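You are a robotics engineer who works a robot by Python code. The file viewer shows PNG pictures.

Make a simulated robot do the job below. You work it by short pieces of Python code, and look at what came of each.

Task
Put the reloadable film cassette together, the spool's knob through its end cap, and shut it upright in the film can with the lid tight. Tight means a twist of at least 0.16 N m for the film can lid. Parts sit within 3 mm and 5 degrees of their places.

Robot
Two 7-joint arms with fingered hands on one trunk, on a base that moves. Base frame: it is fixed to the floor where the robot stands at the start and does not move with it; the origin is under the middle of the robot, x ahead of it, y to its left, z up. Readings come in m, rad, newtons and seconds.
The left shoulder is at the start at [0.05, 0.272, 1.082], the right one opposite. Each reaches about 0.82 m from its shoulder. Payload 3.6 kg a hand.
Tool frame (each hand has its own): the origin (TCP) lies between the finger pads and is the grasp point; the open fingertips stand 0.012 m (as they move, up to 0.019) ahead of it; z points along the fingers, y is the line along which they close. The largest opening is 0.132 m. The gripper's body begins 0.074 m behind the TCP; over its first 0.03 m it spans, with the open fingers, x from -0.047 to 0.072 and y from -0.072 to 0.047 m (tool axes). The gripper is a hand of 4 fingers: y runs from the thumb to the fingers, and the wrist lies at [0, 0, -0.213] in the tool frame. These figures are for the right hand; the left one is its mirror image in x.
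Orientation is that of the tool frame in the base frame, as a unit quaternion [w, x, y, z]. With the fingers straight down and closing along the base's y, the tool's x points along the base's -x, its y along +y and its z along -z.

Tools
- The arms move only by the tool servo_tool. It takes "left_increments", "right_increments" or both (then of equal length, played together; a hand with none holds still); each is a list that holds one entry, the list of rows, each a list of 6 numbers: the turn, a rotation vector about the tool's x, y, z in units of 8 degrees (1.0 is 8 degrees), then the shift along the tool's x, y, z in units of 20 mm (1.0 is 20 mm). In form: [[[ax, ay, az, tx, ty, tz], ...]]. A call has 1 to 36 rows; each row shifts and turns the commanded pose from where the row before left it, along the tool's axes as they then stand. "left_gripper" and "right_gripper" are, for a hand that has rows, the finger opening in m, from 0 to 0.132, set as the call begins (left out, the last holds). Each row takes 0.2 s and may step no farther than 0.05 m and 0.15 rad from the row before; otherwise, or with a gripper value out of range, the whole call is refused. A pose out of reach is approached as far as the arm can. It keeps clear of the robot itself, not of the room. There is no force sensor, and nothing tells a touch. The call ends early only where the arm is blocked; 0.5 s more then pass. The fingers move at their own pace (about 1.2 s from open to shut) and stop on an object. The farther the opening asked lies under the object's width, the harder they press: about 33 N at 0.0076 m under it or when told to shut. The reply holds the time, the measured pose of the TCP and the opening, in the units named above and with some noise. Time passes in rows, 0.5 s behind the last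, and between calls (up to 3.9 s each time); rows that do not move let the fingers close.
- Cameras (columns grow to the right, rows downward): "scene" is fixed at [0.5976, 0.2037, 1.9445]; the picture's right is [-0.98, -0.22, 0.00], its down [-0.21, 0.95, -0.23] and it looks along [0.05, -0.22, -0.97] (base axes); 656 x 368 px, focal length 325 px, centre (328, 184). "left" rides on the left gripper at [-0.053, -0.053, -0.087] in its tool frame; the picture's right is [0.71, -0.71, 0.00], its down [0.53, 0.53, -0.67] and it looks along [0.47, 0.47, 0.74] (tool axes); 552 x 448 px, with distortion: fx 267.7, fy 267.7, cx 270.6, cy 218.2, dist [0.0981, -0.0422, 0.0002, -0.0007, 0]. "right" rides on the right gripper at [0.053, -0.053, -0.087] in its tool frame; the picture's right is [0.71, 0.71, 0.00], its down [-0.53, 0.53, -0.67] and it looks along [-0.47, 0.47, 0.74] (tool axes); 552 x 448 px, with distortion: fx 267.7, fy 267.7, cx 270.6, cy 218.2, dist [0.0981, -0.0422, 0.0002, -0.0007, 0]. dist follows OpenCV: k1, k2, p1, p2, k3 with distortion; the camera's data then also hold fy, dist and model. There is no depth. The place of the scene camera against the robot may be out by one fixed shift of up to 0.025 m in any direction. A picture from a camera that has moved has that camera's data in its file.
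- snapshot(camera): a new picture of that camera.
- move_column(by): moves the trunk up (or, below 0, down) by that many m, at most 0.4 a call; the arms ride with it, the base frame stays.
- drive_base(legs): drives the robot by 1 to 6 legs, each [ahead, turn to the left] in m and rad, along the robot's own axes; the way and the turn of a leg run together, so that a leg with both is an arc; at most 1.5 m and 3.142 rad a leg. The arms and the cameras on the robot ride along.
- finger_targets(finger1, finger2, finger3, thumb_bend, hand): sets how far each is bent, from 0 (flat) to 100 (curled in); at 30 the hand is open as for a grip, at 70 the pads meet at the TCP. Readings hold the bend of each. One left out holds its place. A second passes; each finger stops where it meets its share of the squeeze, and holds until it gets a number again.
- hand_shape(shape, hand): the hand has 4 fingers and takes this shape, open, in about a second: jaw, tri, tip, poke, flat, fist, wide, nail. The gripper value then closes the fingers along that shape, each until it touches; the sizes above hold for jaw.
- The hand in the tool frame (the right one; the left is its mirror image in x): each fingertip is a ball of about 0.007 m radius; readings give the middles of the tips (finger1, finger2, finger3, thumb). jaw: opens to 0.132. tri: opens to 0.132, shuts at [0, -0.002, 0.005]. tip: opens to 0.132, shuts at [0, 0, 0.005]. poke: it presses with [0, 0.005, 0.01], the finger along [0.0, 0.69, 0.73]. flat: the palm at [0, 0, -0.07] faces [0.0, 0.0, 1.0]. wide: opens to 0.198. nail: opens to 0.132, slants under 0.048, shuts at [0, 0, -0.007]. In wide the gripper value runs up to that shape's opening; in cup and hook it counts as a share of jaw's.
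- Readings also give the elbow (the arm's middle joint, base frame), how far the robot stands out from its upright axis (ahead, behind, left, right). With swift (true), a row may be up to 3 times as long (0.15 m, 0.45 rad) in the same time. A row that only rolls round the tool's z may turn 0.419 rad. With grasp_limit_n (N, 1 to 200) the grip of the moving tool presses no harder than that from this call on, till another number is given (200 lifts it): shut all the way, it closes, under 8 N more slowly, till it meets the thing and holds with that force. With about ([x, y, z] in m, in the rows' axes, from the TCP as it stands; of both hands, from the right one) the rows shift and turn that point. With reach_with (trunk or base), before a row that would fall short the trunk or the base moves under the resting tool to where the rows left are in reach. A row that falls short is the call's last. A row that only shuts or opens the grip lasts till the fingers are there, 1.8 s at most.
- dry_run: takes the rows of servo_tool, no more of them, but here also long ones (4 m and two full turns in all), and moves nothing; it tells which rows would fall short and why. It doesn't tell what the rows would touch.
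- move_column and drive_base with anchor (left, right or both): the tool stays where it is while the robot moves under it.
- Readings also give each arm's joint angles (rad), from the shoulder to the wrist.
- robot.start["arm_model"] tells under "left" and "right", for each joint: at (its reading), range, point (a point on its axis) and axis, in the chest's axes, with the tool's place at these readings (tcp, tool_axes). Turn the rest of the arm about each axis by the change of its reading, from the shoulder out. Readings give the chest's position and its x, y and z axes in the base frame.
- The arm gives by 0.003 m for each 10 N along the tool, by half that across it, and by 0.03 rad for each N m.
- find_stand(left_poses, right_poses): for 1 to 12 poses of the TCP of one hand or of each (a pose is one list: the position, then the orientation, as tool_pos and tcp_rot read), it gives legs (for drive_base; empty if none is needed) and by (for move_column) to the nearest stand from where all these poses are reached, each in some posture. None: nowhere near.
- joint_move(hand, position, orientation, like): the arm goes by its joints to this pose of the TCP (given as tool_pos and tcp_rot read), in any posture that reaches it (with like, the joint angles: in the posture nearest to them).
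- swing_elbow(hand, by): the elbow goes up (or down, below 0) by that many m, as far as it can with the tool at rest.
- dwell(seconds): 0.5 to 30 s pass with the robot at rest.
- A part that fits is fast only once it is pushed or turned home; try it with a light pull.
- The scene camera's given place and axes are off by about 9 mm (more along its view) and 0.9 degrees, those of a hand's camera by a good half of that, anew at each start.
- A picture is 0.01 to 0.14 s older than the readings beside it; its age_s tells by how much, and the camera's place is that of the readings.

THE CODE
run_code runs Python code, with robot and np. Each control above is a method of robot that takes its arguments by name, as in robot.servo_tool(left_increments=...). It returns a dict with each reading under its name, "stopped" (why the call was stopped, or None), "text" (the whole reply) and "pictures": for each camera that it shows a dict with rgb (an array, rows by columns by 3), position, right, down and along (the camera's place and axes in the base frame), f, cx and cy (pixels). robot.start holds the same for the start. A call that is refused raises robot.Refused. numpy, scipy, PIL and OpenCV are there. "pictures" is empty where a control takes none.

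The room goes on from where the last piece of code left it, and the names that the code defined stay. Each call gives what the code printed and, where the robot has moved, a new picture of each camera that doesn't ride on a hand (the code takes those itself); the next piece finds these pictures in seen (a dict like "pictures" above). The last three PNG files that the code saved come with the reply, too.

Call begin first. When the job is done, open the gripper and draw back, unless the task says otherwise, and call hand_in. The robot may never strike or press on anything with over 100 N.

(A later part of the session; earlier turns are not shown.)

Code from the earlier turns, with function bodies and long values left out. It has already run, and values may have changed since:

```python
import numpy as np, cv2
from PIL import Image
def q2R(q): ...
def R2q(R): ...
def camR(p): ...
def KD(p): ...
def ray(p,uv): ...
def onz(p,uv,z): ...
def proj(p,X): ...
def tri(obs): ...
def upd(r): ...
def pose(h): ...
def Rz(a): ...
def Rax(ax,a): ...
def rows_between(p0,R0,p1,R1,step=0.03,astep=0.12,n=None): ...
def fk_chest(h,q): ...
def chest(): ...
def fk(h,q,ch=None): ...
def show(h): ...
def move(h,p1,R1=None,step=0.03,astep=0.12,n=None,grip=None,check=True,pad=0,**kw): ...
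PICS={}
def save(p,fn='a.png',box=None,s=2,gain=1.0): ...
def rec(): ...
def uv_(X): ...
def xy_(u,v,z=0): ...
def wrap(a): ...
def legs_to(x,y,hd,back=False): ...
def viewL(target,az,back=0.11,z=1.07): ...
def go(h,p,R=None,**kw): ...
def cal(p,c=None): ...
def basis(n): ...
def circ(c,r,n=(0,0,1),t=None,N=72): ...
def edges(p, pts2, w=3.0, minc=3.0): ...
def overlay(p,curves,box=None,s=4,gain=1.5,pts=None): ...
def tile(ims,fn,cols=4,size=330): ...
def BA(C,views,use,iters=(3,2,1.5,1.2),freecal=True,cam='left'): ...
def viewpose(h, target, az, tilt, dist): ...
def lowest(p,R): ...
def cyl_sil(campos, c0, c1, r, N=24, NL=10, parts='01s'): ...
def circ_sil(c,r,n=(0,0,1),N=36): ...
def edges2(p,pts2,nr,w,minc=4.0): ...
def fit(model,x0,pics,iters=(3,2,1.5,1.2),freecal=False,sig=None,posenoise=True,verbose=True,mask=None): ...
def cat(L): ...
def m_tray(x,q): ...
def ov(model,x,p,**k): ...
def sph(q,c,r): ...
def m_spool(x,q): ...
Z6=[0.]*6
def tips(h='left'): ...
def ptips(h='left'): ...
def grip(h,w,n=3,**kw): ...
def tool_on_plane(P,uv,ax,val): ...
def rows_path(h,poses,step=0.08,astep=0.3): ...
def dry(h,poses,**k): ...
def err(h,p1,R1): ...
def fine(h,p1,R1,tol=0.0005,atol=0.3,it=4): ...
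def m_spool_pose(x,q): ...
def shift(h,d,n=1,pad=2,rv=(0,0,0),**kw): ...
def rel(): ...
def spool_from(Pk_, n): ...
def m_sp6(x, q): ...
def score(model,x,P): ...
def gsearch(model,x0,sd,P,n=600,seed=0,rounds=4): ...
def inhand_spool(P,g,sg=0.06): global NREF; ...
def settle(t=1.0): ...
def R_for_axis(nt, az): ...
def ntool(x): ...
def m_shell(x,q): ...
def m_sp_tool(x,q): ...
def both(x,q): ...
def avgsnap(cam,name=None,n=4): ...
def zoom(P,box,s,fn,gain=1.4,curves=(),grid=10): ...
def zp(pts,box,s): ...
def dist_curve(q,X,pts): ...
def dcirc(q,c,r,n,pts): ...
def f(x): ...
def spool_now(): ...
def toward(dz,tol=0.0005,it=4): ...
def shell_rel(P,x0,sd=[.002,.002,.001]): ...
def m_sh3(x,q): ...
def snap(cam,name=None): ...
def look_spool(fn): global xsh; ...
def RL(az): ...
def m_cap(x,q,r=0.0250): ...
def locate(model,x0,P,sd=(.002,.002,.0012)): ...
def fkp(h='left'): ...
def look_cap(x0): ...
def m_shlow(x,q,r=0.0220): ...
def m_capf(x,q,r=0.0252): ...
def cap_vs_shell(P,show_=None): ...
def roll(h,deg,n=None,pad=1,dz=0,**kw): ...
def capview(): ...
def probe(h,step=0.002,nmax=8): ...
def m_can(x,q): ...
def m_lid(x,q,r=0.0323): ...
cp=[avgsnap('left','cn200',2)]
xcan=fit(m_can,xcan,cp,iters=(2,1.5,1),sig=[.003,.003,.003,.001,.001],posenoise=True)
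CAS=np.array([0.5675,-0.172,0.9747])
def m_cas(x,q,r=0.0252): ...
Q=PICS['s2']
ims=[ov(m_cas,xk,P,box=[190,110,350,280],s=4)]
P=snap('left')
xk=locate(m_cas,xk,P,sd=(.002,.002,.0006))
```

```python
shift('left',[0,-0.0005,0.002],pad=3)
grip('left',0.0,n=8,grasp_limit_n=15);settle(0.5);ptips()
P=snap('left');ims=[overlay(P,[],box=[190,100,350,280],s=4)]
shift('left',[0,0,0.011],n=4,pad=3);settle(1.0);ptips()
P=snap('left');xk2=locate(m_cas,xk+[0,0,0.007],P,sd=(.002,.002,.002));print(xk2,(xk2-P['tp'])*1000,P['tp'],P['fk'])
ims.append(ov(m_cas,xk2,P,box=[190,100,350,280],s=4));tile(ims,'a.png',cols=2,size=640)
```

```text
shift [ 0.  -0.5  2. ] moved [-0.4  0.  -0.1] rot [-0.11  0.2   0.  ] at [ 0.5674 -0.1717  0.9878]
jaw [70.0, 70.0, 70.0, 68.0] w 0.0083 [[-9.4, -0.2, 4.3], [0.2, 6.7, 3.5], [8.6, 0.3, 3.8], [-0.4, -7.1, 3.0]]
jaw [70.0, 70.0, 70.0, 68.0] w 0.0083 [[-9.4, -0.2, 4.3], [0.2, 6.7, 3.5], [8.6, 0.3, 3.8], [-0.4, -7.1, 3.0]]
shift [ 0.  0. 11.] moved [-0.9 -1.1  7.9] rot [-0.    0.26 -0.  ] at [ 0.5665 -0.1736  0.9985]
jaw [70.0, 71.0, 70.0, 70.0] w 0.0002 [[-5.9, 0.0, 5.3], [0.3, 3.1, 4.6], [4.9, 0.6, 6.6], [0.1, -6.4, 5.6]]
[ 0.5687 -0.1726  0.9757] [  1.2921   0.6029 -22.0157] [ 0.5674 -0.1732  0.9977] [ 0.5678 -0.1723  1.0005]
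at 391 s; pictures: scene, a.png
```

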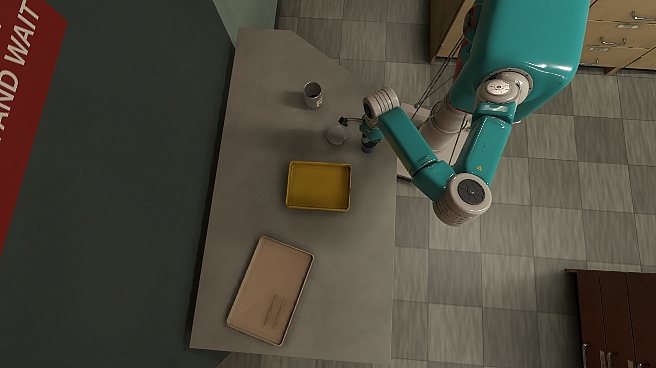

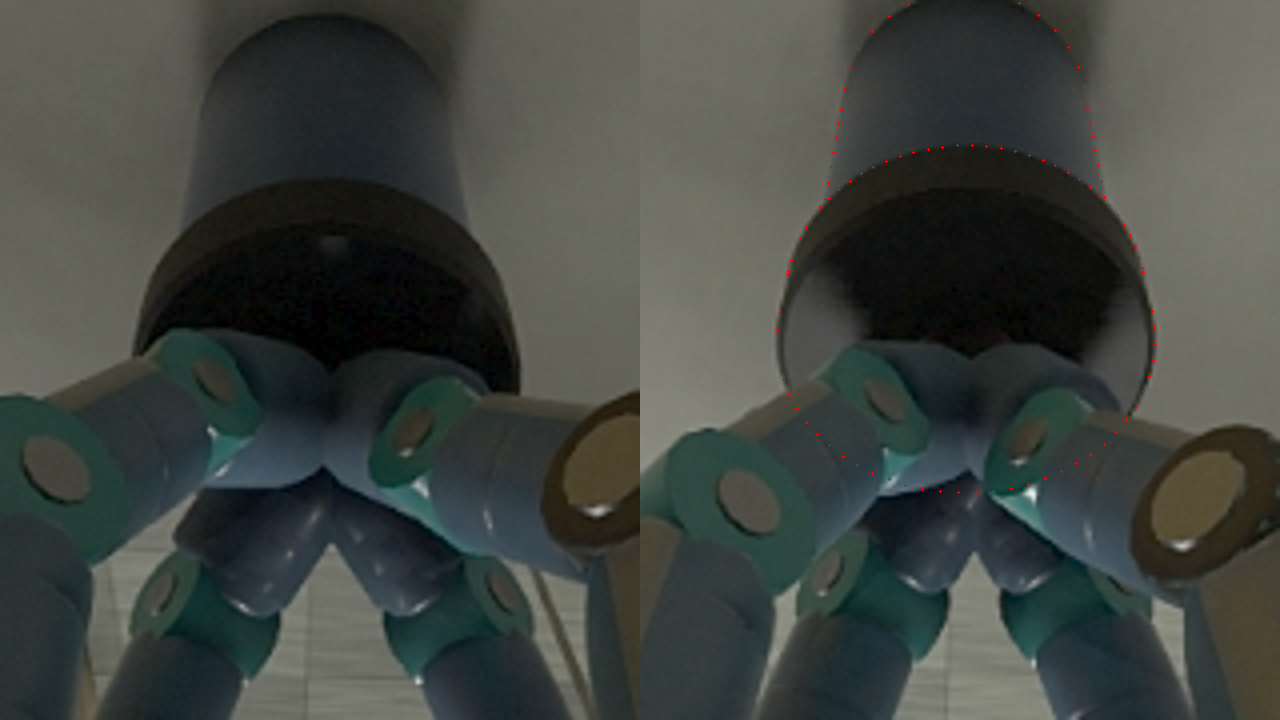

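```python
grip('left',0.02,n=4,grasp_limit_n=30)
shift('left',[0.0003,0.0,-0.0065],n=3,pad=4);settle(0.5)
P=snap('left');xk=locate(m_cas,xk,P,sd=(.002,.002,.0006));print(xk,(xk-P['tp'])*1000,P['tp'],P['fk'])
ims=[ov(m_cas,xk,P,box=[190,100,350,280],s=4)]
lag=probe('left',0.0015,5);ptips()
P=snap('left');xk=locate(m_cas,xk,P,sd=(.002,.002,.0006));print(xk,(xk-P['tp'])*1000,P['tp'],P['fk'])
ims.append(ov(m_cas,xk,P,box=[190,100,350,280],s=4));tile(ims,'a.png',cols=2,size=640)
```

```text
jaw [64.0, 64.0, 64.0, 64.0] w 0.0194 [[-16.8, 0.7, 5.3], [-0.3, 16.8, 4.6], [16.4, 0.4, 6.3], [-0.2, -16.9, 6.7]]
shift [ 0.3  0.  -6.5] moved [ 1.8  1.9 -8.4] rot [0. 0. 0.] at [ 0.5683 -0.1717  0.99  ]
[ 0.5681 -0.1727  0.976 ] [  0.1802  -0.3973 -14.024 ] [ 0.5679 -0.1723  0.99  ] [ 0.5689 -0.1717  0.9924]
0 fk z 0.9914 read 0.9908 lag mm 0.6
1 fk z 0.9907 read 0.9896 lag mm 1.4
2 fk z 0.9895 read 0.9878 lag mm 1.6
3 fk z 0.9892 read 0.9876 lag mm 2.8
jaw [64.0, 64.0, 64.0, 64.0] w 0.0207 [[-16.8, 0.7, 5.3], [-0.3, 16.8, 4.6], [17.3, 0.4, 5.0], [0.2, -17.1, 4.8]]
[ 0.568  -0.1707  0.9754] [ -0.0005   0.2472 -11.9588] [ 0.568  -0.171   0.9873] [ 0.5685 -0.1719  0.9892]
at 399 s; pictures: scene, a.png
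```

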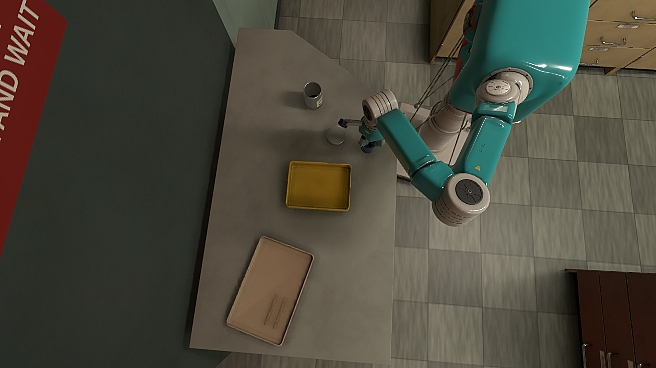

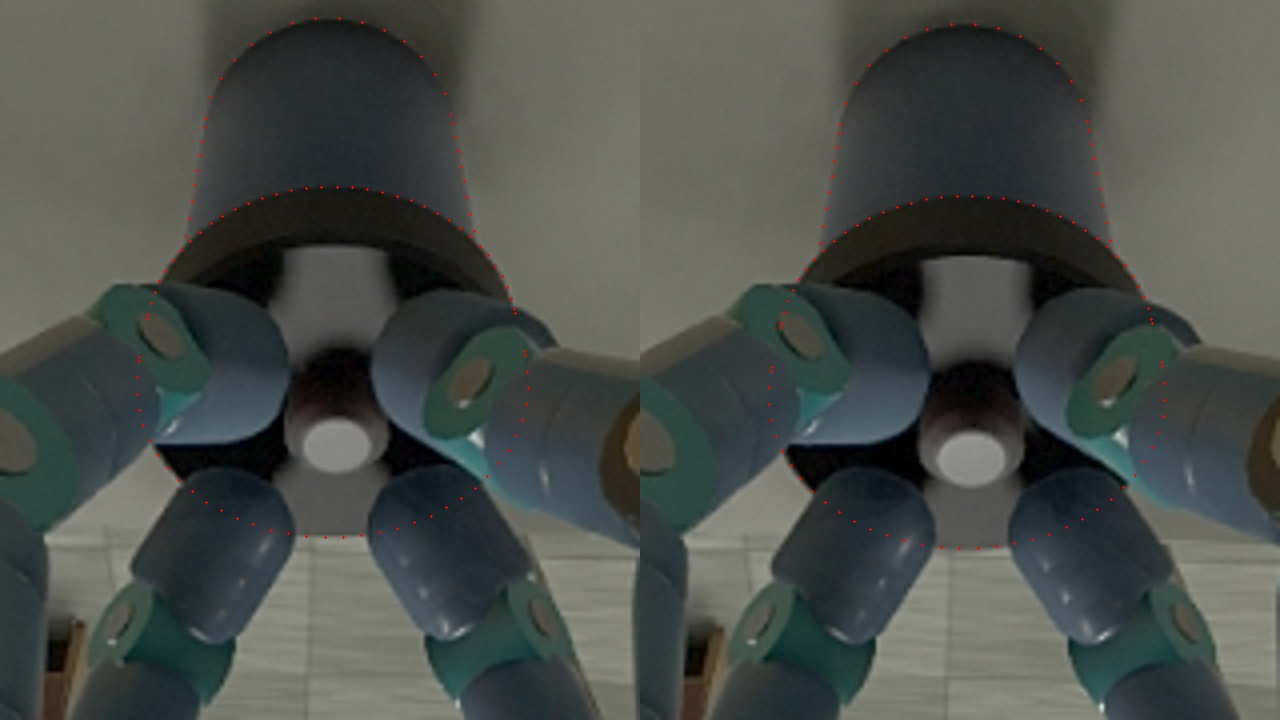

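```python
shift('left',[0,0,0.0016],pad=3)
grip('left',0.006,n=10,grasp_limit_n=5);settle(1.0);ptips()
P=snap('left');ims=[overlay(P,[],box=[190,100,350,280],s=4)]
shift('left',[0,0,0.012],n=6,pad=3);settle(1.0);ptips()
P=snap('left');xk2=locate(m_cas,xk+[0,0,0.005],P,sd=(.002,.002,.003));print(xk2,(xk2-P['tp'])*1000,P['tp'],P['fk'])
ims.append(ov(m_cas,xk2,P,box=[190,100,350,280],s=4));tile(ims,'a.png',cols=2,size=640)
```

```text
shift [0.  0.  1.6] moved [0.1 0.  0. ] rot [0. 0. 0.] at [ 0.5679 -0.1725  0.9876]
jaw [68.0, 68.0, 68.0, 67.0] w 0.0118 [[-9.0, 0.5, 4.1], [0.1, 11.3, 4.3], [10.8, 0.6, 4.3], [0.0, -10.0, 3.2]]
jaw [68.0, 68.0, 68.0, 67.0] w 0.0118 [[-9.0, 0.5, 4.1], [0.1, 11.3, 4.3], [10.8, 0.6, 4.3], [0.0, -10.0, 3.2]]
shift [ 0.  0. 12.] moved [ 3.5 -2.4 11.9] rot [0. 0. 0.] at [ 0.57   -0.1734  0.9987]
jaw [68.0, 68.0, 68.0, 68.0] w 0.0057 [[-9.5, 0.0, 5.4], [-0.5, 10.5, 5.2], [9.0, -0.7, 5.5], [-0.2, -10.2, 5.2]]
[ 0.5671 -0.1714  0.9765] [ -2.3713   1.8088 -22.3902] [ 0.5694 -0.1732  0.9989] [ 0.5703 -0.1731  1.0007]
at 407 s; pictures: scene, a.png
```

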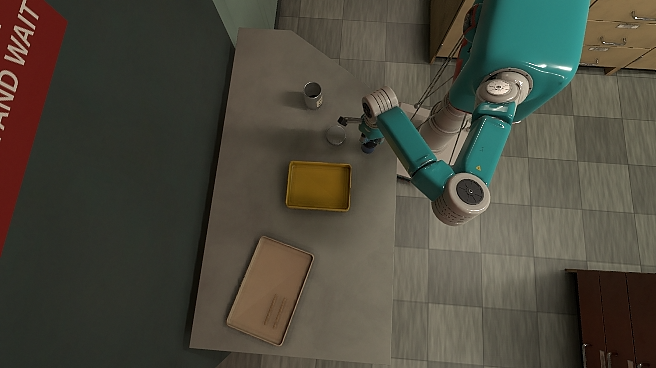

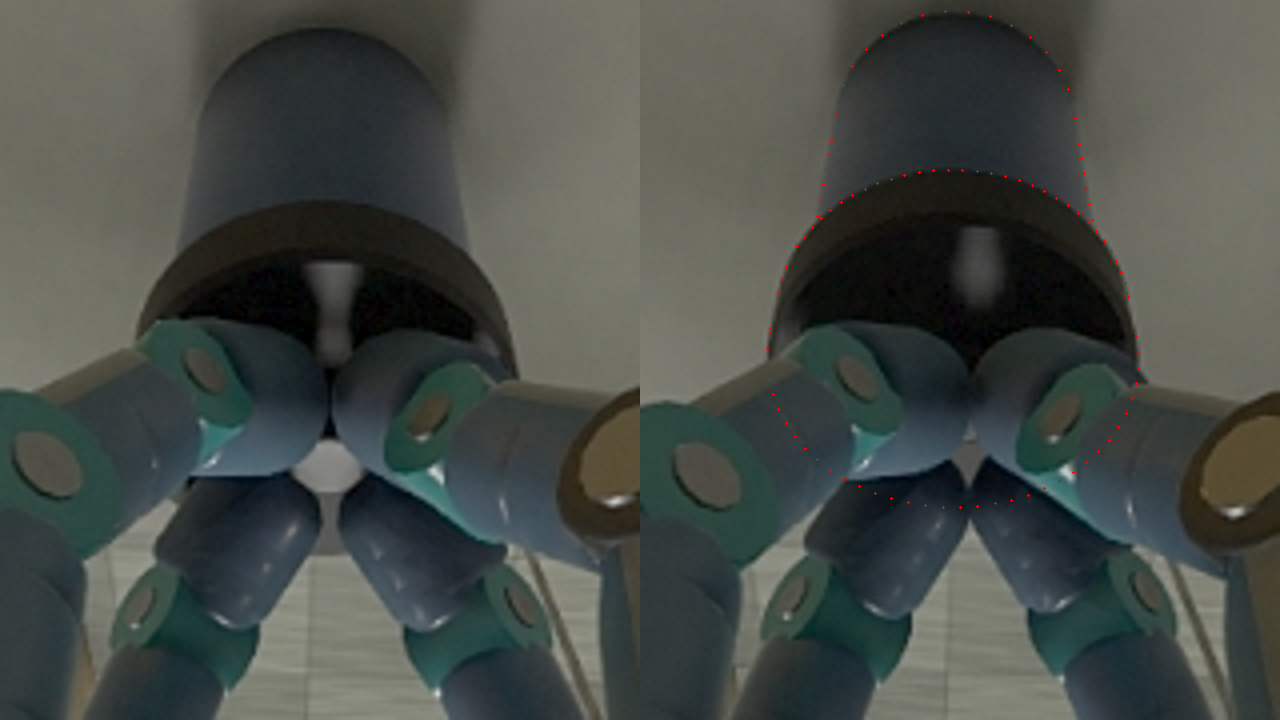

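```python
grip('left',0.03,n=3,grasp_limit_n=200)
shift('left',[0,0,0.03],n=3,pad=1)
upd(robot.hand_shape(shape='nail',hand='left'));settle();ptips()
ims=[]
for w in (0.048,0.03,0.02,0.01):
    grip('left',w,n=6);settle(0.5);ptips();P=snap('left');ims.append(overlay(P,[],box=[160,110,400,330],s=3))
    PICS['nail%d'%(w*1000)]=P
tile(ims,'a.png',cols=2,size=720)
```

```text
jaw [61.0, 61.0, 61.0, 61.0] w 0.0292 [[-21.7, 0.3, 5.1], [0.3, 21.0, 5.3], [20.4, -0.3, 5.8], [0.7, -22.4, 4.4]]
shift [ 0.  0. 30.] moved [ 0.6  2.4 30.9] rot [0. 0. 0.] at [ 0.5705 -0.171   1.0296]
nail [6.0, 30.0, 10.0, 30.0] w 0.1312 [[-95.3, 0.0, -8.0], [0.5, 73.2, 4.4], [90.8, -0.4, -5.1], [0.6, -73.5, 5.3]]
nail [8.0, 59.0, 8.0, 48.0] w 0.0485 [[-93.6, -0.3, -6.0], [-0.6, 30.4, -7.2], [91.1, 0.2, -5.3], [-0.3, -31.2, -6.9]]
nail [8.0, 59.0, 8.0, 48.0] w 0.0485 [[-93.6, -0.3, -6.0], [-0.6, 30.4, -7.2], [91.1, 0.2, -5.3], [-0.3, -31.2, -6.9]]
nail [6.0, 66.0, 9.0, 54.0] w 0.0298 [[-93.6, -0.7, -7.7], [0.9, 21.0, -6.6], [91.1, 0.2, -5.3], [0.1, -21.7, -6.8]]
nail [7.0, 66.0, 9.0, 54.0] w 0.0298 [[-93.9, 0.4, -6.9], [0.9, 21.0, -6.6], [91.1, 0.2, -5.3], [0.1, -21.7, -6.8]]
nail [6.0, 70.0, 5.0, 57.0] w 0.0208 [[-93.8, 0.0, -8.4], [-0.4, 17.2, -7.0], [95.8, -0.3, -9.0], [-0.1, -16.9, -6.9]]
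nail [6.0, 70.0, 5.0, 57.0] w 0.0208 [[-93.8, 0.0, -8.4], [-0.4, 17.2, -7.0], [95.8, -0.3, -9.0], [-0.1, -16.9, -6.9]]
nail [6.0, 73.0, 6.0, 61.0] w 0.0098 [[-95.4, -0.4, -9.4], [0.2, 11.3, -6.9], [95.6, -1.1, -7.7], [0.0, -12.5, -7.1]]
nail [5.0, 73.0, 6.0, 61.0] w 0.0098 [[-95.5, -0.2, -10.7], [0.2, 11.3, -6.9], [95.6, -1.1, -7.7], [0.0, -12.5, -7.1]]
at 422 s; pictures: scene, a.png
```

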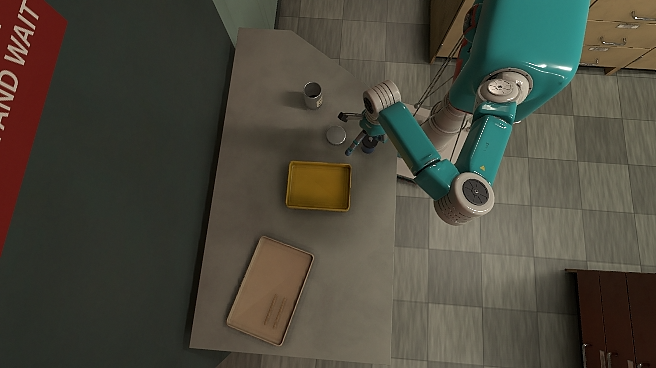

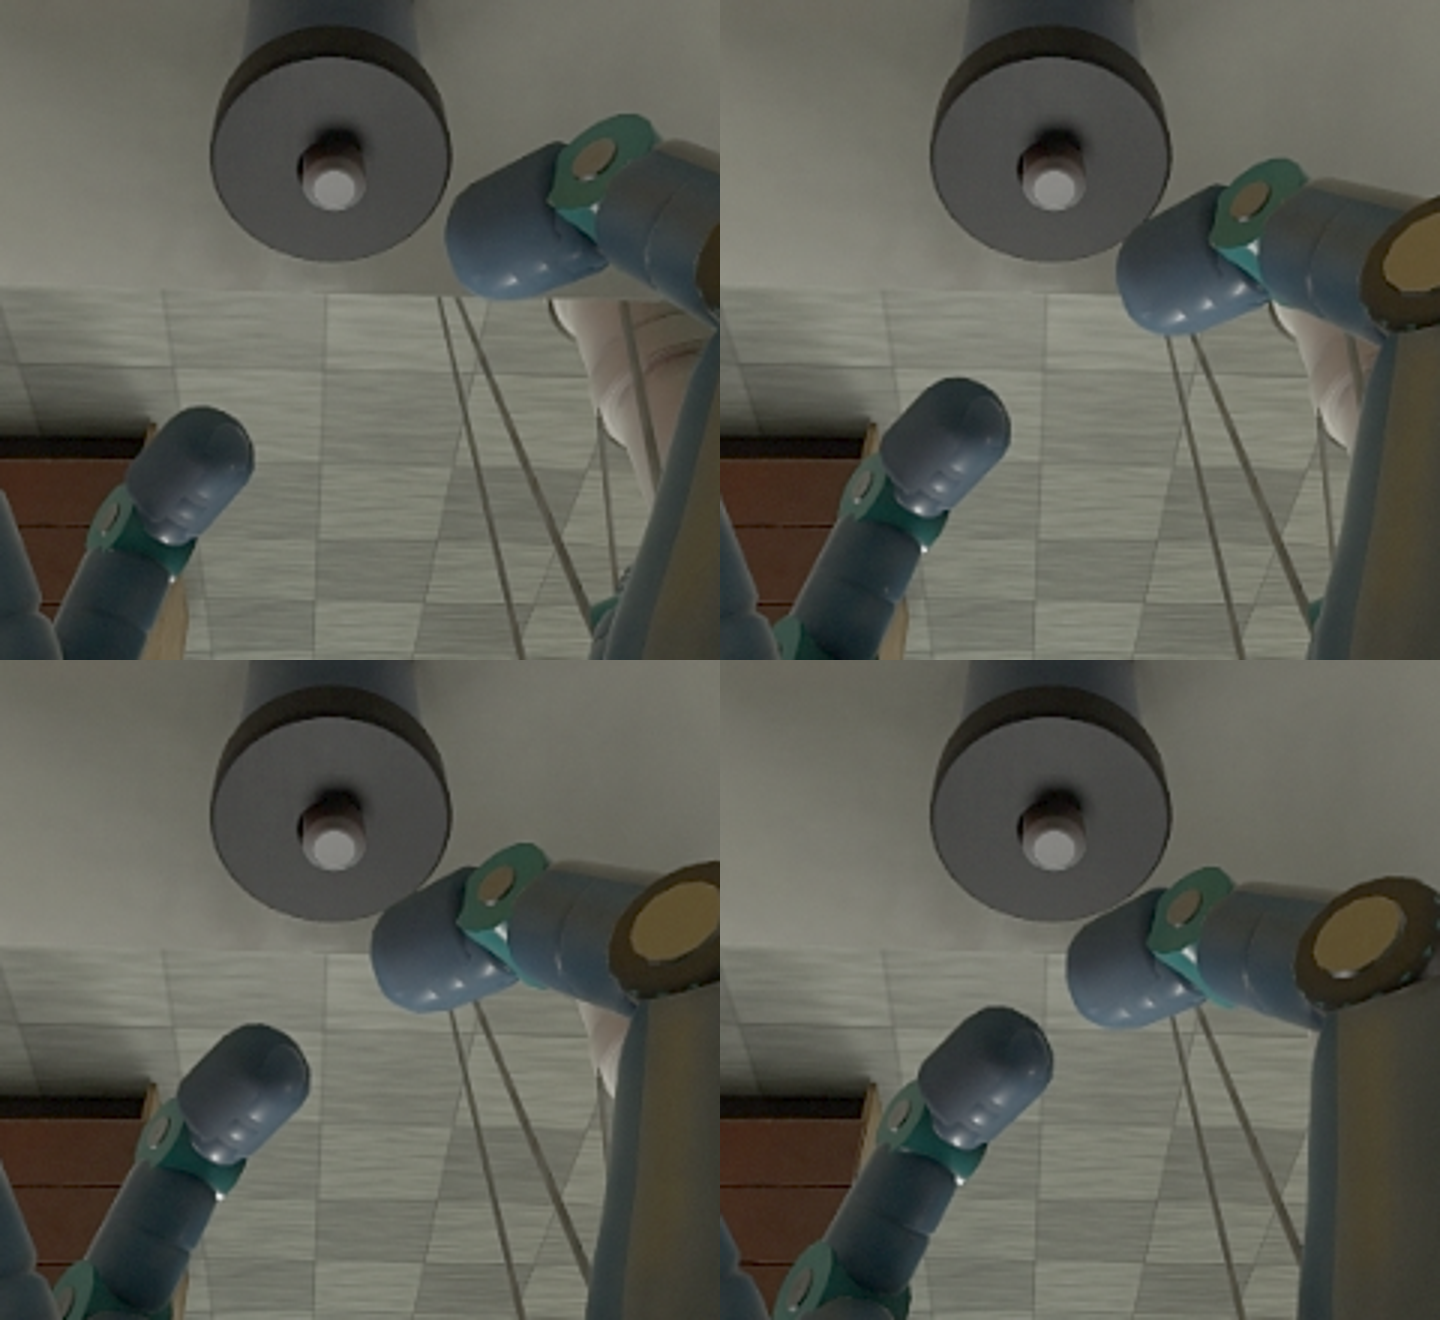

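```python
grip('left',0.023,n=4)
P=snap('left');xk=locate(m_cas,xk,P,sd=(.002,.002,.0005));d=xk-P['tp'];print(xk,d*1000,P['fk'])
shift('left',[d[0],d[1],d[2]+0.012],n=6,pad=4);settle(0.5)
P=snap('left');xk=locate(m_cas,xk,P,sd=(.002,.002,.0005));d=xk-P['tp'];print(xk,d*1000,P['fk'])
ims=[ov(m_cas,xk,P,box=[190,100,350,280],s=4)]
shift('left',[d[0]*0.7,d[1]*0.7,-0.007],n=3,pad=4)
lag=probe('left',0.0015,7);ptips()
P=snap('left');xk=locate(m_cas,xk,P,sd=(.002,.002,.0006));print(xk,(xk-P['tp'])*1000,P['tp'],P['fk'])
ims.append(ov(m_cas,xk,P,box=[190,100,350,280],s=4));tile(ims,'a.png',cols=2,size=640)
```

```text
nail [5.0, 69.0, 6.0, 56.0] w 0.0227 [[-95.5, -0.2, -10.7], [1.0, 18.2, -6.7], [95.6, -1.1, -7.7], [-0.4, -18.6, -6.5]]
[ 0.5663 -0.1721  0.975 ] [ -2.6729   0.6901 -52.6587] [ 0.5701 -0.1722  1.0303]
shift [ -2.7   0.7 -40.7] moved [ -3.3   0.4 -42.1] rot [0. 0. 0.] at [ 0.567  -0.1706  0.987 ]
[ 0.567  -0.1727  0.976 ] [  0.0702   0.4226 -11.3761] [ 0.5662 -0.1721  0.9883]
shift [ 0.   0.3 -7. ] moved [ 0.3  0.1 -4.9] rot [0. 0. 0.] at [ 0.5672 -0.1705  0.9822]
0 fk z 0.9821 read 0.9807 lag mm 0.5
1 fk z 0.9795 read 0.977 lag mm -0.6
2 fk z 0.9785 read 0.9781 lag mm -0.1
3 fk z 0.977 read 0.9759 lag mm -0.1
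4 fk z 0.9758 read 0.9748 lag mm 0.2
5 fk z 0.9764 read 0.975 lag mm 2.3
nail [5.0, 69.0, 6.0, 57.0] w 0.0227 [[-95.5, -0.2, -10.7], [1.0, 18.2, -6.7], [95.6, -1.1, -7.7], [-0.4, -18.6, -6.5]]
[ 0.5676 -0.1717  0.9766] [1.5428 0.3539 1.9419] [ 0.5661 -0.1721  0.9746] [ 0.5652 -0.1719  0.9764]
at 435 s; pictures: scene, a.png
```

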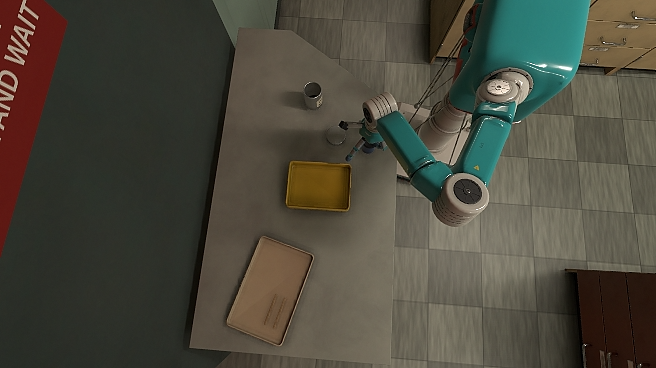

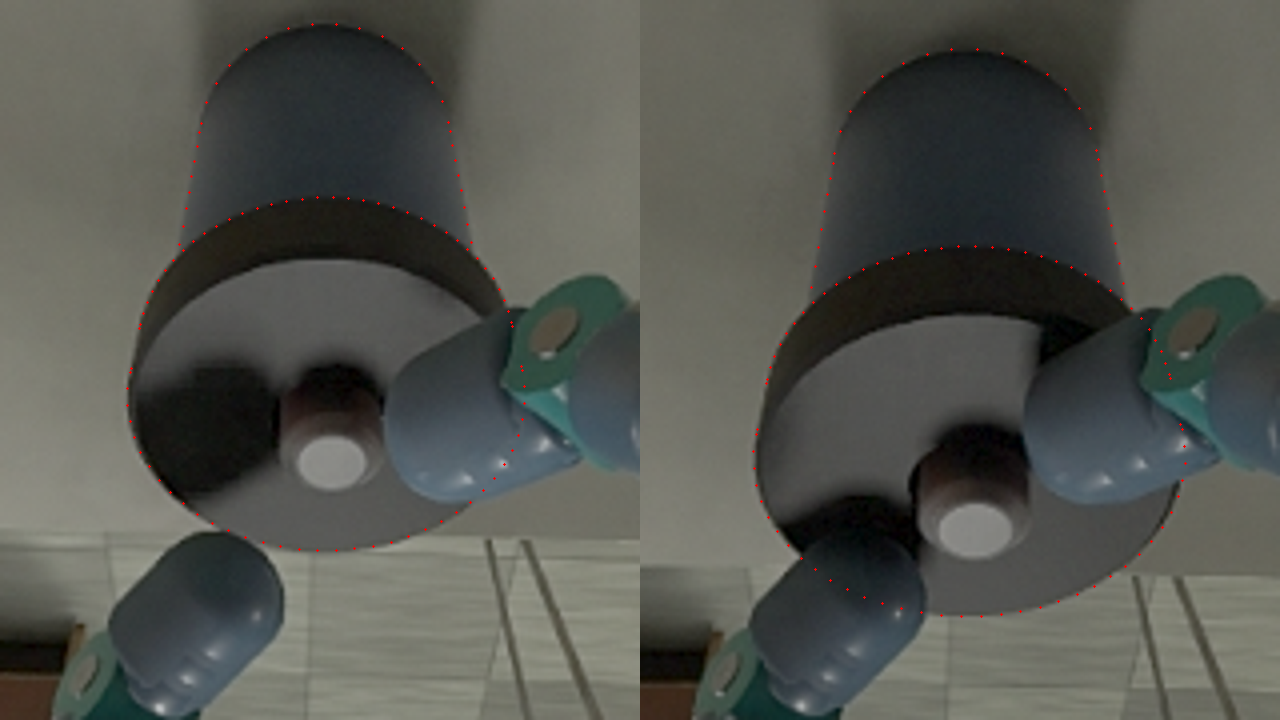

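```python
shift('left',[0.0006,0,0.0017],pad=2)
grip('left',0.0,n=8,grasp_limit_n=5);settle(1.0);ptips()
P=snap('left');ims=[overlay(P,[],box=[190,100,350,280],s=4)]
shift('left',[0,0,0.012],n=3,pad=3);settle(1.0);ptips()
P=snap('left');xk2=locate(m_cas,xk+[0,0,0.004],P,sd=(.002,.002,.003));print(xk2,(xk2-P['tp'])*1000,P['tp'],P['fk'])
ims.append(ov(m_cas,xk2,P,box=[190,100,350,280],s=4));tile(ims,'a.png',cols=2,size=640)
```

```text
shift [0.6 0.  1.7] moved [-0.3 -0.2  0.2] rot [-0.05  0.1  -0.  ] at [ 0.5667 -0.1714  0.9752]
nail [23.0, 73.0, 17.0, 61.0] w 0.0098 [[-80.5, 0.5, 2.3], [0.5, 11.7, -6.6], [85.0, 0.1, -0.7], [0.4, -11.3, -7.5]]
nail [24.0, 73.0, 20.0, 61.0] w 0.0098 [[-79.3, -0.5, 2.5], [0.5, 11.7, -6.6], [81.9, -0.3, 0.9], [0.4, -11.3, -7.5]]
shift [ 0.  0. 12.] moved [ 1.3  2.1 13.1] rot [0. 0. 0.] at [ 0.5666 -0.1709  0.9866]
nail [24.0, 73.0, 20.0, 61.0] w 0.0094 [[-79.3, -0.5, 2.5], [-0.1, 12.3, -6.9], [81.9, -0.3, 0.9], [0.1, -10.9, -7.0]]
[ 0.5693 -0.1726  0.9854] [ 3.0052 -0.525  -0.1078] [ 0.5663 -0.1721  0.9855] [ 0.5665 -0.1716  0.9869]
at 441 s; pictures: scene, a.png
```

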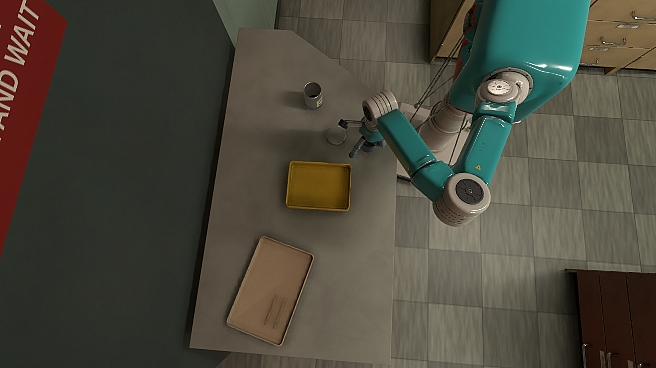

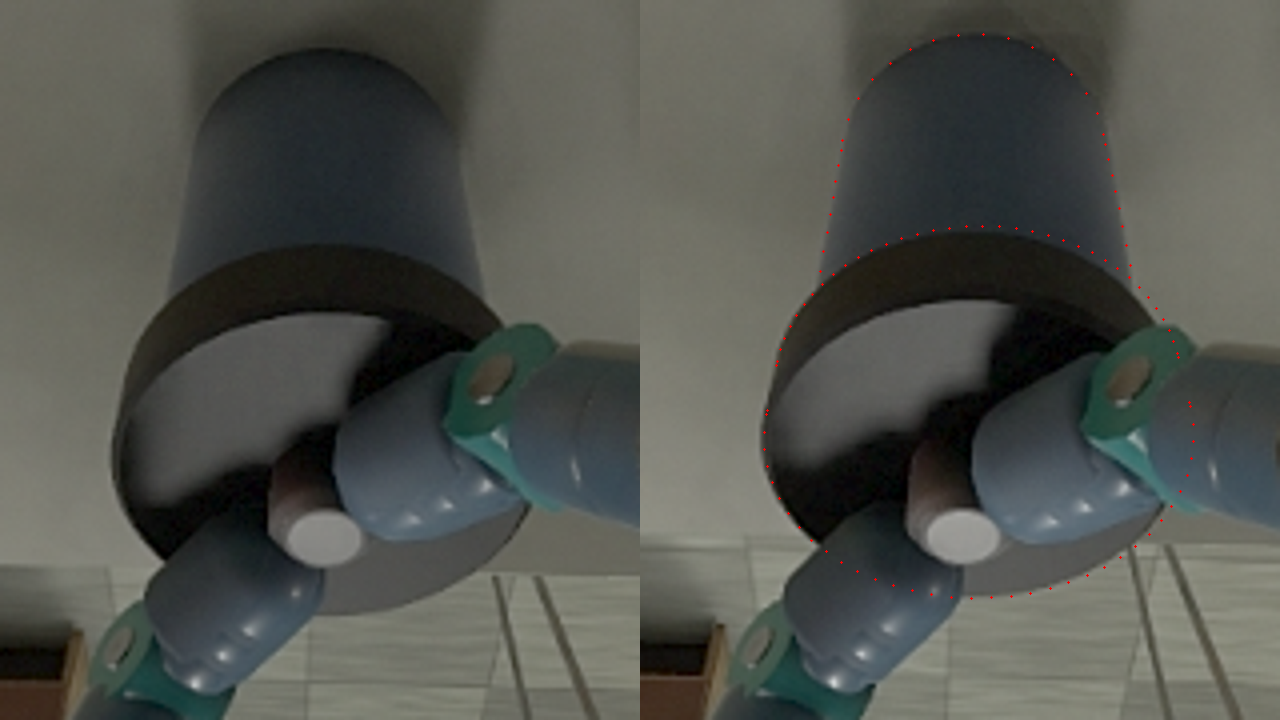

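```python
def m_cas5(x,q):
    c=q['position'];R=q['tR'];T=q['tp']+R@x[:3];n=R@np.array([x[3],x[4],-1]);n/=np.linalg.norm(n)
    return cat([cyl_sil(c,T-n*0.0107,T-n*0.0006,0.0252,parts='01s',N=36,NL=2),cyl_sil(c,T-n*0.0725,T-n*0.03,0.022,parts='0s',N=16,NL=8),circ_sil(T,0.0241,n,N=40)])
x5=np.array([0,0,0.001,0,0.])
def cas_inhand(P,x0):
    x,s=gsearch(m_cas5,x0,[.001,.001,.001,.015,.015],P,n=400,rounds=4)
    x=fit(m_cas5,x,[P],iters=(1.2,1),posenoise=False,sig=[.002,.002,.001,.05,.05],verbose=False)
    R=P['tR'];n=R@np.array([x[3],x[4],-1]);print('cap(tool) mm',np.round(x[:3]*1000,1),'tilt deg(world)',np.round(np.degrees(n[:2]),2),'top',P['tp']+R@x[:3],'bottom',P['tp']+R@x[:3]-0.0725*n);return x
P=avgsnap('left',None,2);x5=cas_inhand(P,x5);ims=[ov(m_cas5,x5,P,box=[190,100,350,280],s=4)]
shift('left',[0.035,-0.085,0.0],n=8,pad=0)
shift('left',[0.09,-0.03,0.0],n=8,pad=3);settle(2.0);ptips()
P=avgsnap('left',None,2);x5=cas_inhand(P,x5);ims.append(ov(m_cas5,x5,P,box=[190,100,350,280],s=4))
tile(ims,'a.png',cols=2,size=640)
```

```text
cap(tool) mm [-1.  -1.4  1. ] tilt deg(world) [-1.07  0.79] top [ 0.568  -0.1721  0.9846] bottom [ 0.5693 -0.1731  0.912 ]
shift [ 35. -85.   0.] moved [ 36.5 -84.7   0. ] rot [ 0.05  0.15 -0.  ] at [ 0.6031 -0.2556  0.9865]
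shift [ 90. -30.   0.] moved [ 88.5 -31.2   0.6] rot [-0.2  -0.11  0.  ] at [ 0.6916 -0.2868  0.9871]
nail [24.0, 73.0, 20.0, 61.0] w 0.0086 [[-79.3, -0.5, 2.5], [-0.3, 11.6, -7.5], [81.9, -0.3, 0.9], [0.5, -11.6, -6.9]]
cap(tool) mm [-1.1 -1.7  1.4] tilt deg(world) [ 1.   -0.67] top [ 0.6946 -0.2859  0.9849] bottom [ 0.6933 -0.2851  0.9124]
at 450 s; pictures: scene, a.png
```

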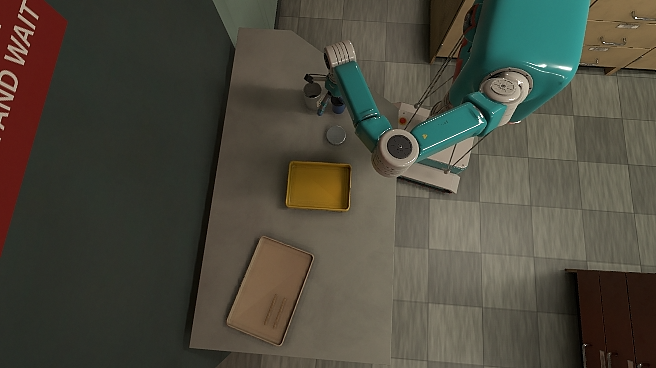

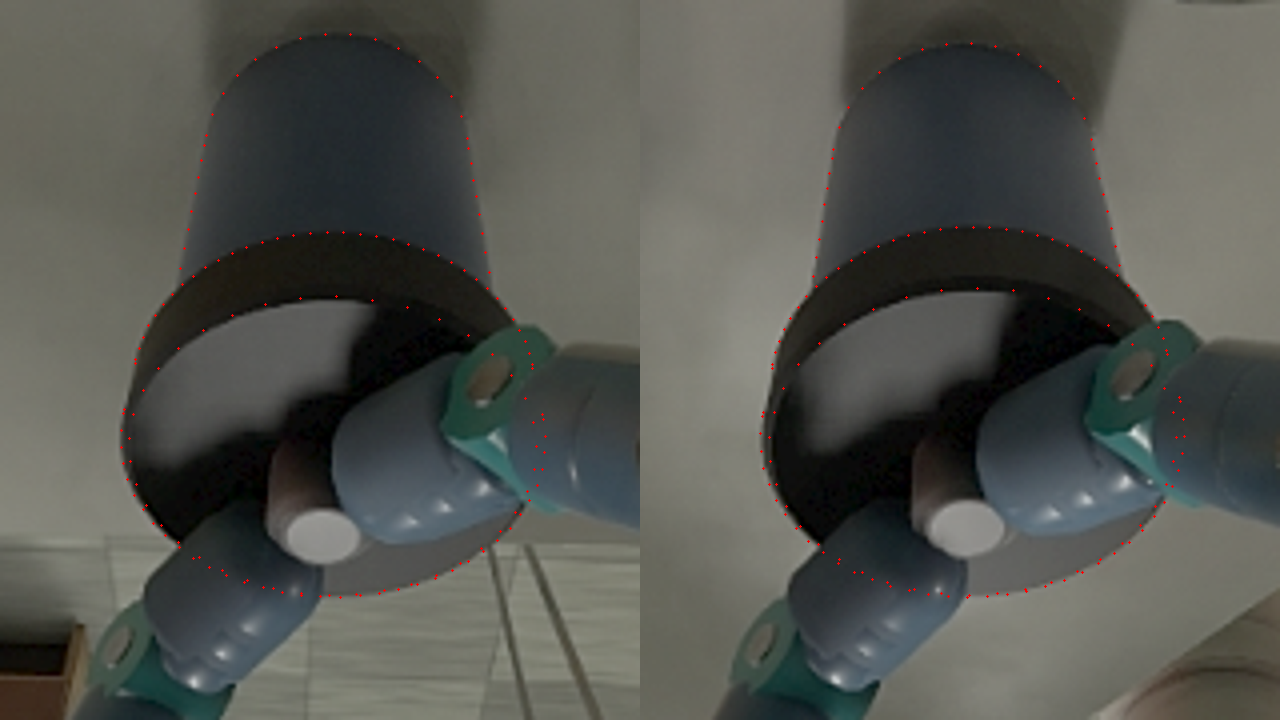

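```python
P0=snap('left')
upd(robot.servo_tool(left_increments=[[[0,0,0,0,0,-0.4],[0,0,0,0,0,0.4]]*3+[Z6]*3]));settle(3.0);ptips()
P=avgsnap('left',None,2);x5=cas_inhand(P,x5)
tile([overlay(p_,[],box=[230,180,320,260],s=7) for p_ in(P0,P)],'a.png',cols=2,size=630)
```

```text
nail [24.0, 73.0, 20.0, 61.0] w 0.0087 [[-79.3, -0.5, 2.5], [-0.3, 11.6, -7.5], [81.9, -0.3, 0.9], [0.5, -11.6, -6.9]]
cap(tool) mm [-0.9 -1.7  1.6] tilt deg(world) [ 0.03 -0.16] top [ 0.6948 -0.2874  0.985 ] bottom [ 0.6948 -0.2872  0.9125]
at 456 s; pictures: scene, a.png
```

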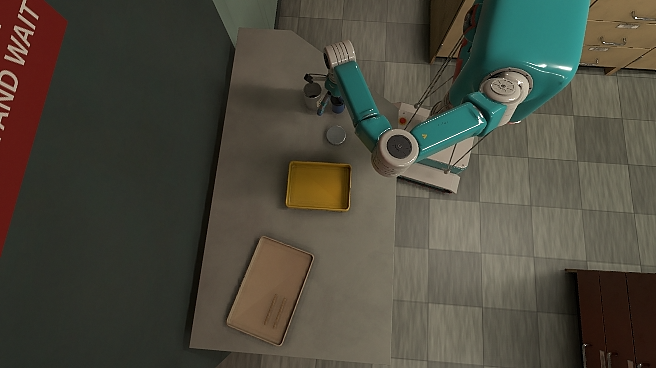

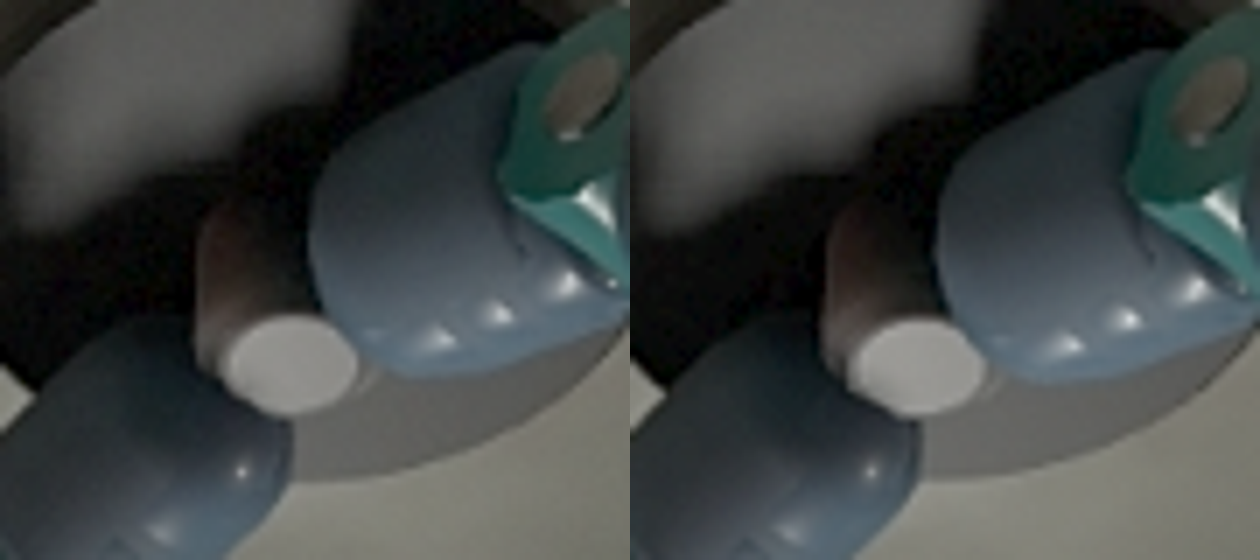

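```python
shift('left',[0,0,0.088],n=11,pad=1)
shift('left',[0.0842,-0.0052,0],n=11,pad=2)
shift('left',[0,0,-0.006],n=2,pad=3);ptips()
P=avgsnap('left','in1',2);x5=cas_inhand(P,x5)
def m_can3(x,q):
    c=q['position']
    return cat([cyl_sil(c,[x[0],x[1],x[2]-0.0858],x[:3],0.0294,NL=14),circ_sil(x[:3],0.0271)])
xcn=locate(m_can3,xcan[:3],P,sd=(.002,.002,.0006));print('can',xcn)
q=cal(P);zoom(P,(200,40,345,260),4.5,'a.png',curves=[proj(q,m_can3(xcn,q)[0]),proj(q,m_cas5(x5,q)[0])])
```

```text
shift [ 0.  0. 88.] moved [ 1.1 -0.3 88.5] rot [0. 0. 0.] at [ 0.6931 -0.2865  1.0746]
shift [84.2 -5.2  0. ] moved [84.9 -5.   0.9] rot [0. 0. 0.] at [ 0.778  -0.2915  1.0755]
shift [ 0.  0. -6.] moved [ 0.3 -0.5 -7.3] rot [0. 0. 0.] at [ 0.7783 -0.292   1.0682]
nail [24.0, 73.0, 20.0, 61.0] w 0.0087 [[-79.3, -0.5, 2.5], [-0.3, 11.6, -7.5], [81.9, -0.3, 0.9], [0.5, -11.6, -6.9]]
cap(tool) mm [-1.2 -1.5  1.6] tilt deg(world) [ 0.04 -0.12] top [ 0.7792 -0.2905  1.0672] bottom [ 0.7792 -0.2903  0.9947]
can [ 0.7784 -0.2915  0.9895]
at 463 s; pictures: scene, a.png
```

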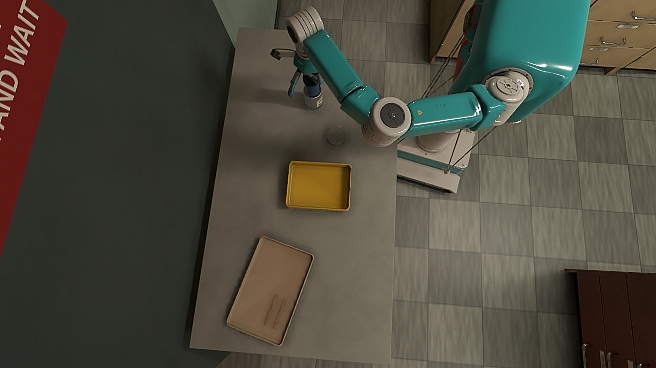

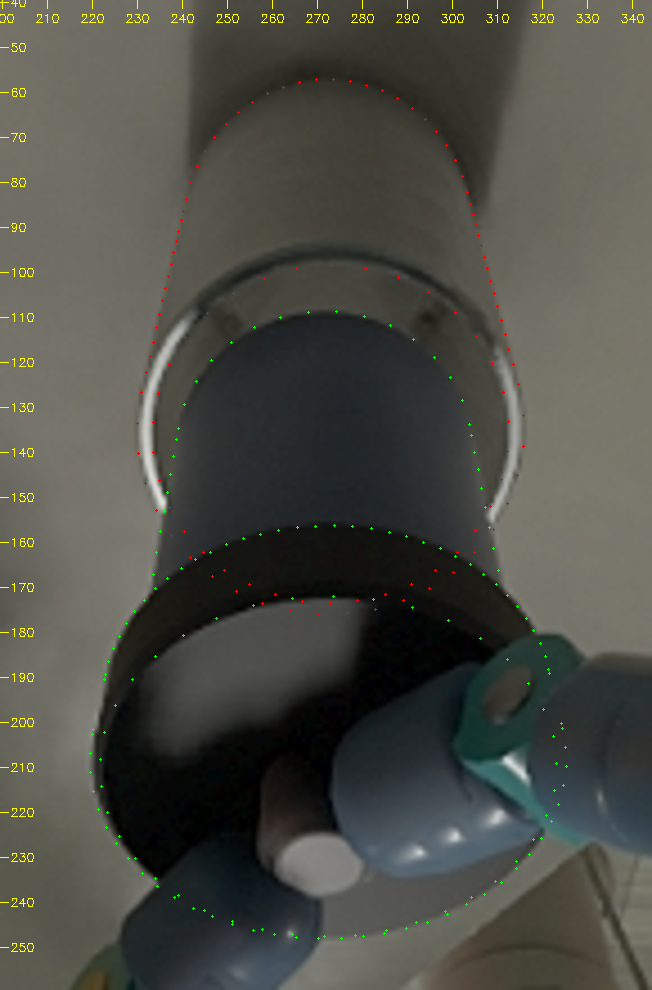

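```python
def look_in(fn):
    global x5,xcn
    P=avgsnap('left',None,2);x5=cas_inhand(P,x5)
    xcn=locate(m_can3,xcan[:3],P,sd=(.002,.002,.0004));top=P['tp']+P['tR']@x5[:3];print('can',xcn,'can-cap',np.round((xcn-top)*1000,1),'fk',P['fk'])
    q=cal(P);zoom(P,(190,70,355,270),5,fn,curves=[proj(q,m_can3(xcn,q)[0]),proj(q,m_cas5(x5,q)[0])]);return xcn-top
shift('left',[-0.001,-0.0011,-0.012],n=3,pad=0)
shift('left',[0,0,-0.048],n=8,pad=3);ptips();d=look_in('a.png')
```

```text
shift [ -1.   -1.1 -12. ] moved [ -1.2  -1.  -13. ] rot [0. 0. 0.] at [ 0.7771 -0.293   1.0554]
shift [  0.   0. -48.] moved [ -1.3  -1.1 -45.1] rot [0. 0. 0.] at [ 0.7758 -0.2941  1.0103]
nail [24.0, 73.0, 20.0, 61.0] w 0.0087 [[-79.3, -0.5, 2.5], [-0.3, 11.6, -7.5], [81.9, -0.3, 0.9], [0.5, -11.6, -6.9]]
cap(tool) mm [-1.2 -1.8  2.7] tilt deg(world) [ 0.78 -1.16] top [ 0.7788 -0.2938  1.0073] bottom [ 0.7779 -0.2923  0.9348]
can [ 0.7792 -0.2919  0.9886] can-cap [  0.3   1.8 -18.7] fk [ 0.7758 -0.2961  1.0119]
at 468 s; pictures: scene, a.png
```

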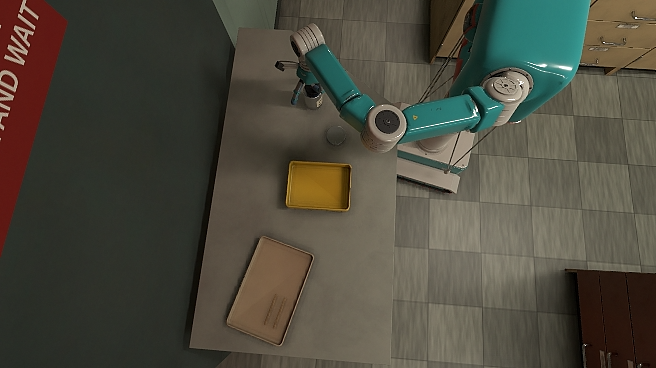

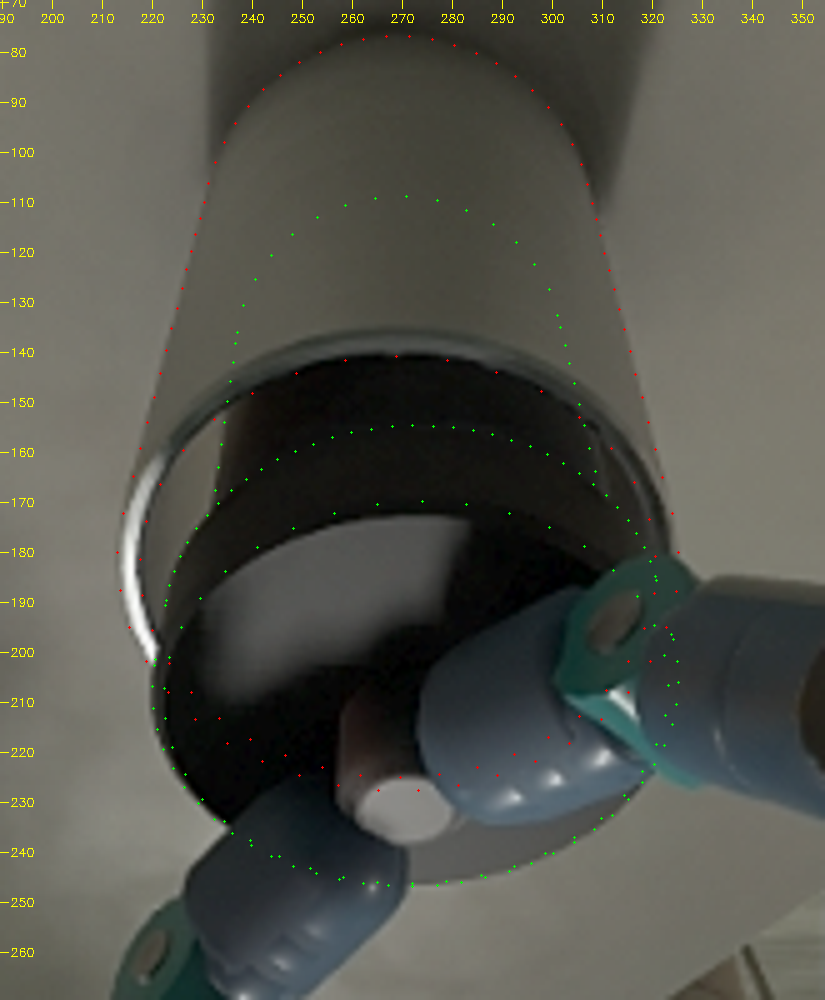

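```python
x5=np.array([-0.0012,-0.0015,0.0016,0,0])
shift('left',[0.0005,0.0018,-0.004],n=2,pad=3);d=look_in('a.png')
shift('left',np.r_[np.clip(d[:2],-0.001,0.001)*0.8,-0.007],n=4,pad=3);d=look_in('b.png');ptips()
```

```text
shift [ 0.5  1.8 -4. ] moved [ 1.   2.2 -4.8] rot [0. 0. 0.] at [ 0.7769 -0.2918  1.0057]
cap(tool) mm [-0.8 -1.5  2.9] tilt deg(world) [1.96 0.27] top [ 0.7777 -0.2914  1.0005] bottom [ 0.7752 -0.2918  0.928 ]
can [ 0.7782 -0.2922  0.9886] can-cap [  0.5  -0.8 -11.9] fk [ 0.7763 -0.293   1.0059]
shift [ 0.4 -0.6 -7. ] moved [ 0.8 -0.7 -8.2] rot [0. 0. 0.] at [ 0.7777 -0.2925  0.9975]
cap(tool) mm [-0.8 -1.1  3.4] tilt deg(world) [2.29 1.17] top [ 0.7785 -0.2935  0.994 ] bottom [ 0.7756 -0.295   0.9215]
can [ 0.7792 -0.2936  0.9892] can-cap [ 0.7 -0.  -4.7] fk [ 0.7763 -0.2942  0.9993]
nail [24.0, 73.0, 20.0, 61.0] w 0.0087 [[-79.3, -0.5, 2.5], [-0.3, 11.6, -7.5], [81.9, -0.3, 0.9], [0.5, -11.6, -6.9]]
at 472 s; pictures: scene, a.png, b.png
```

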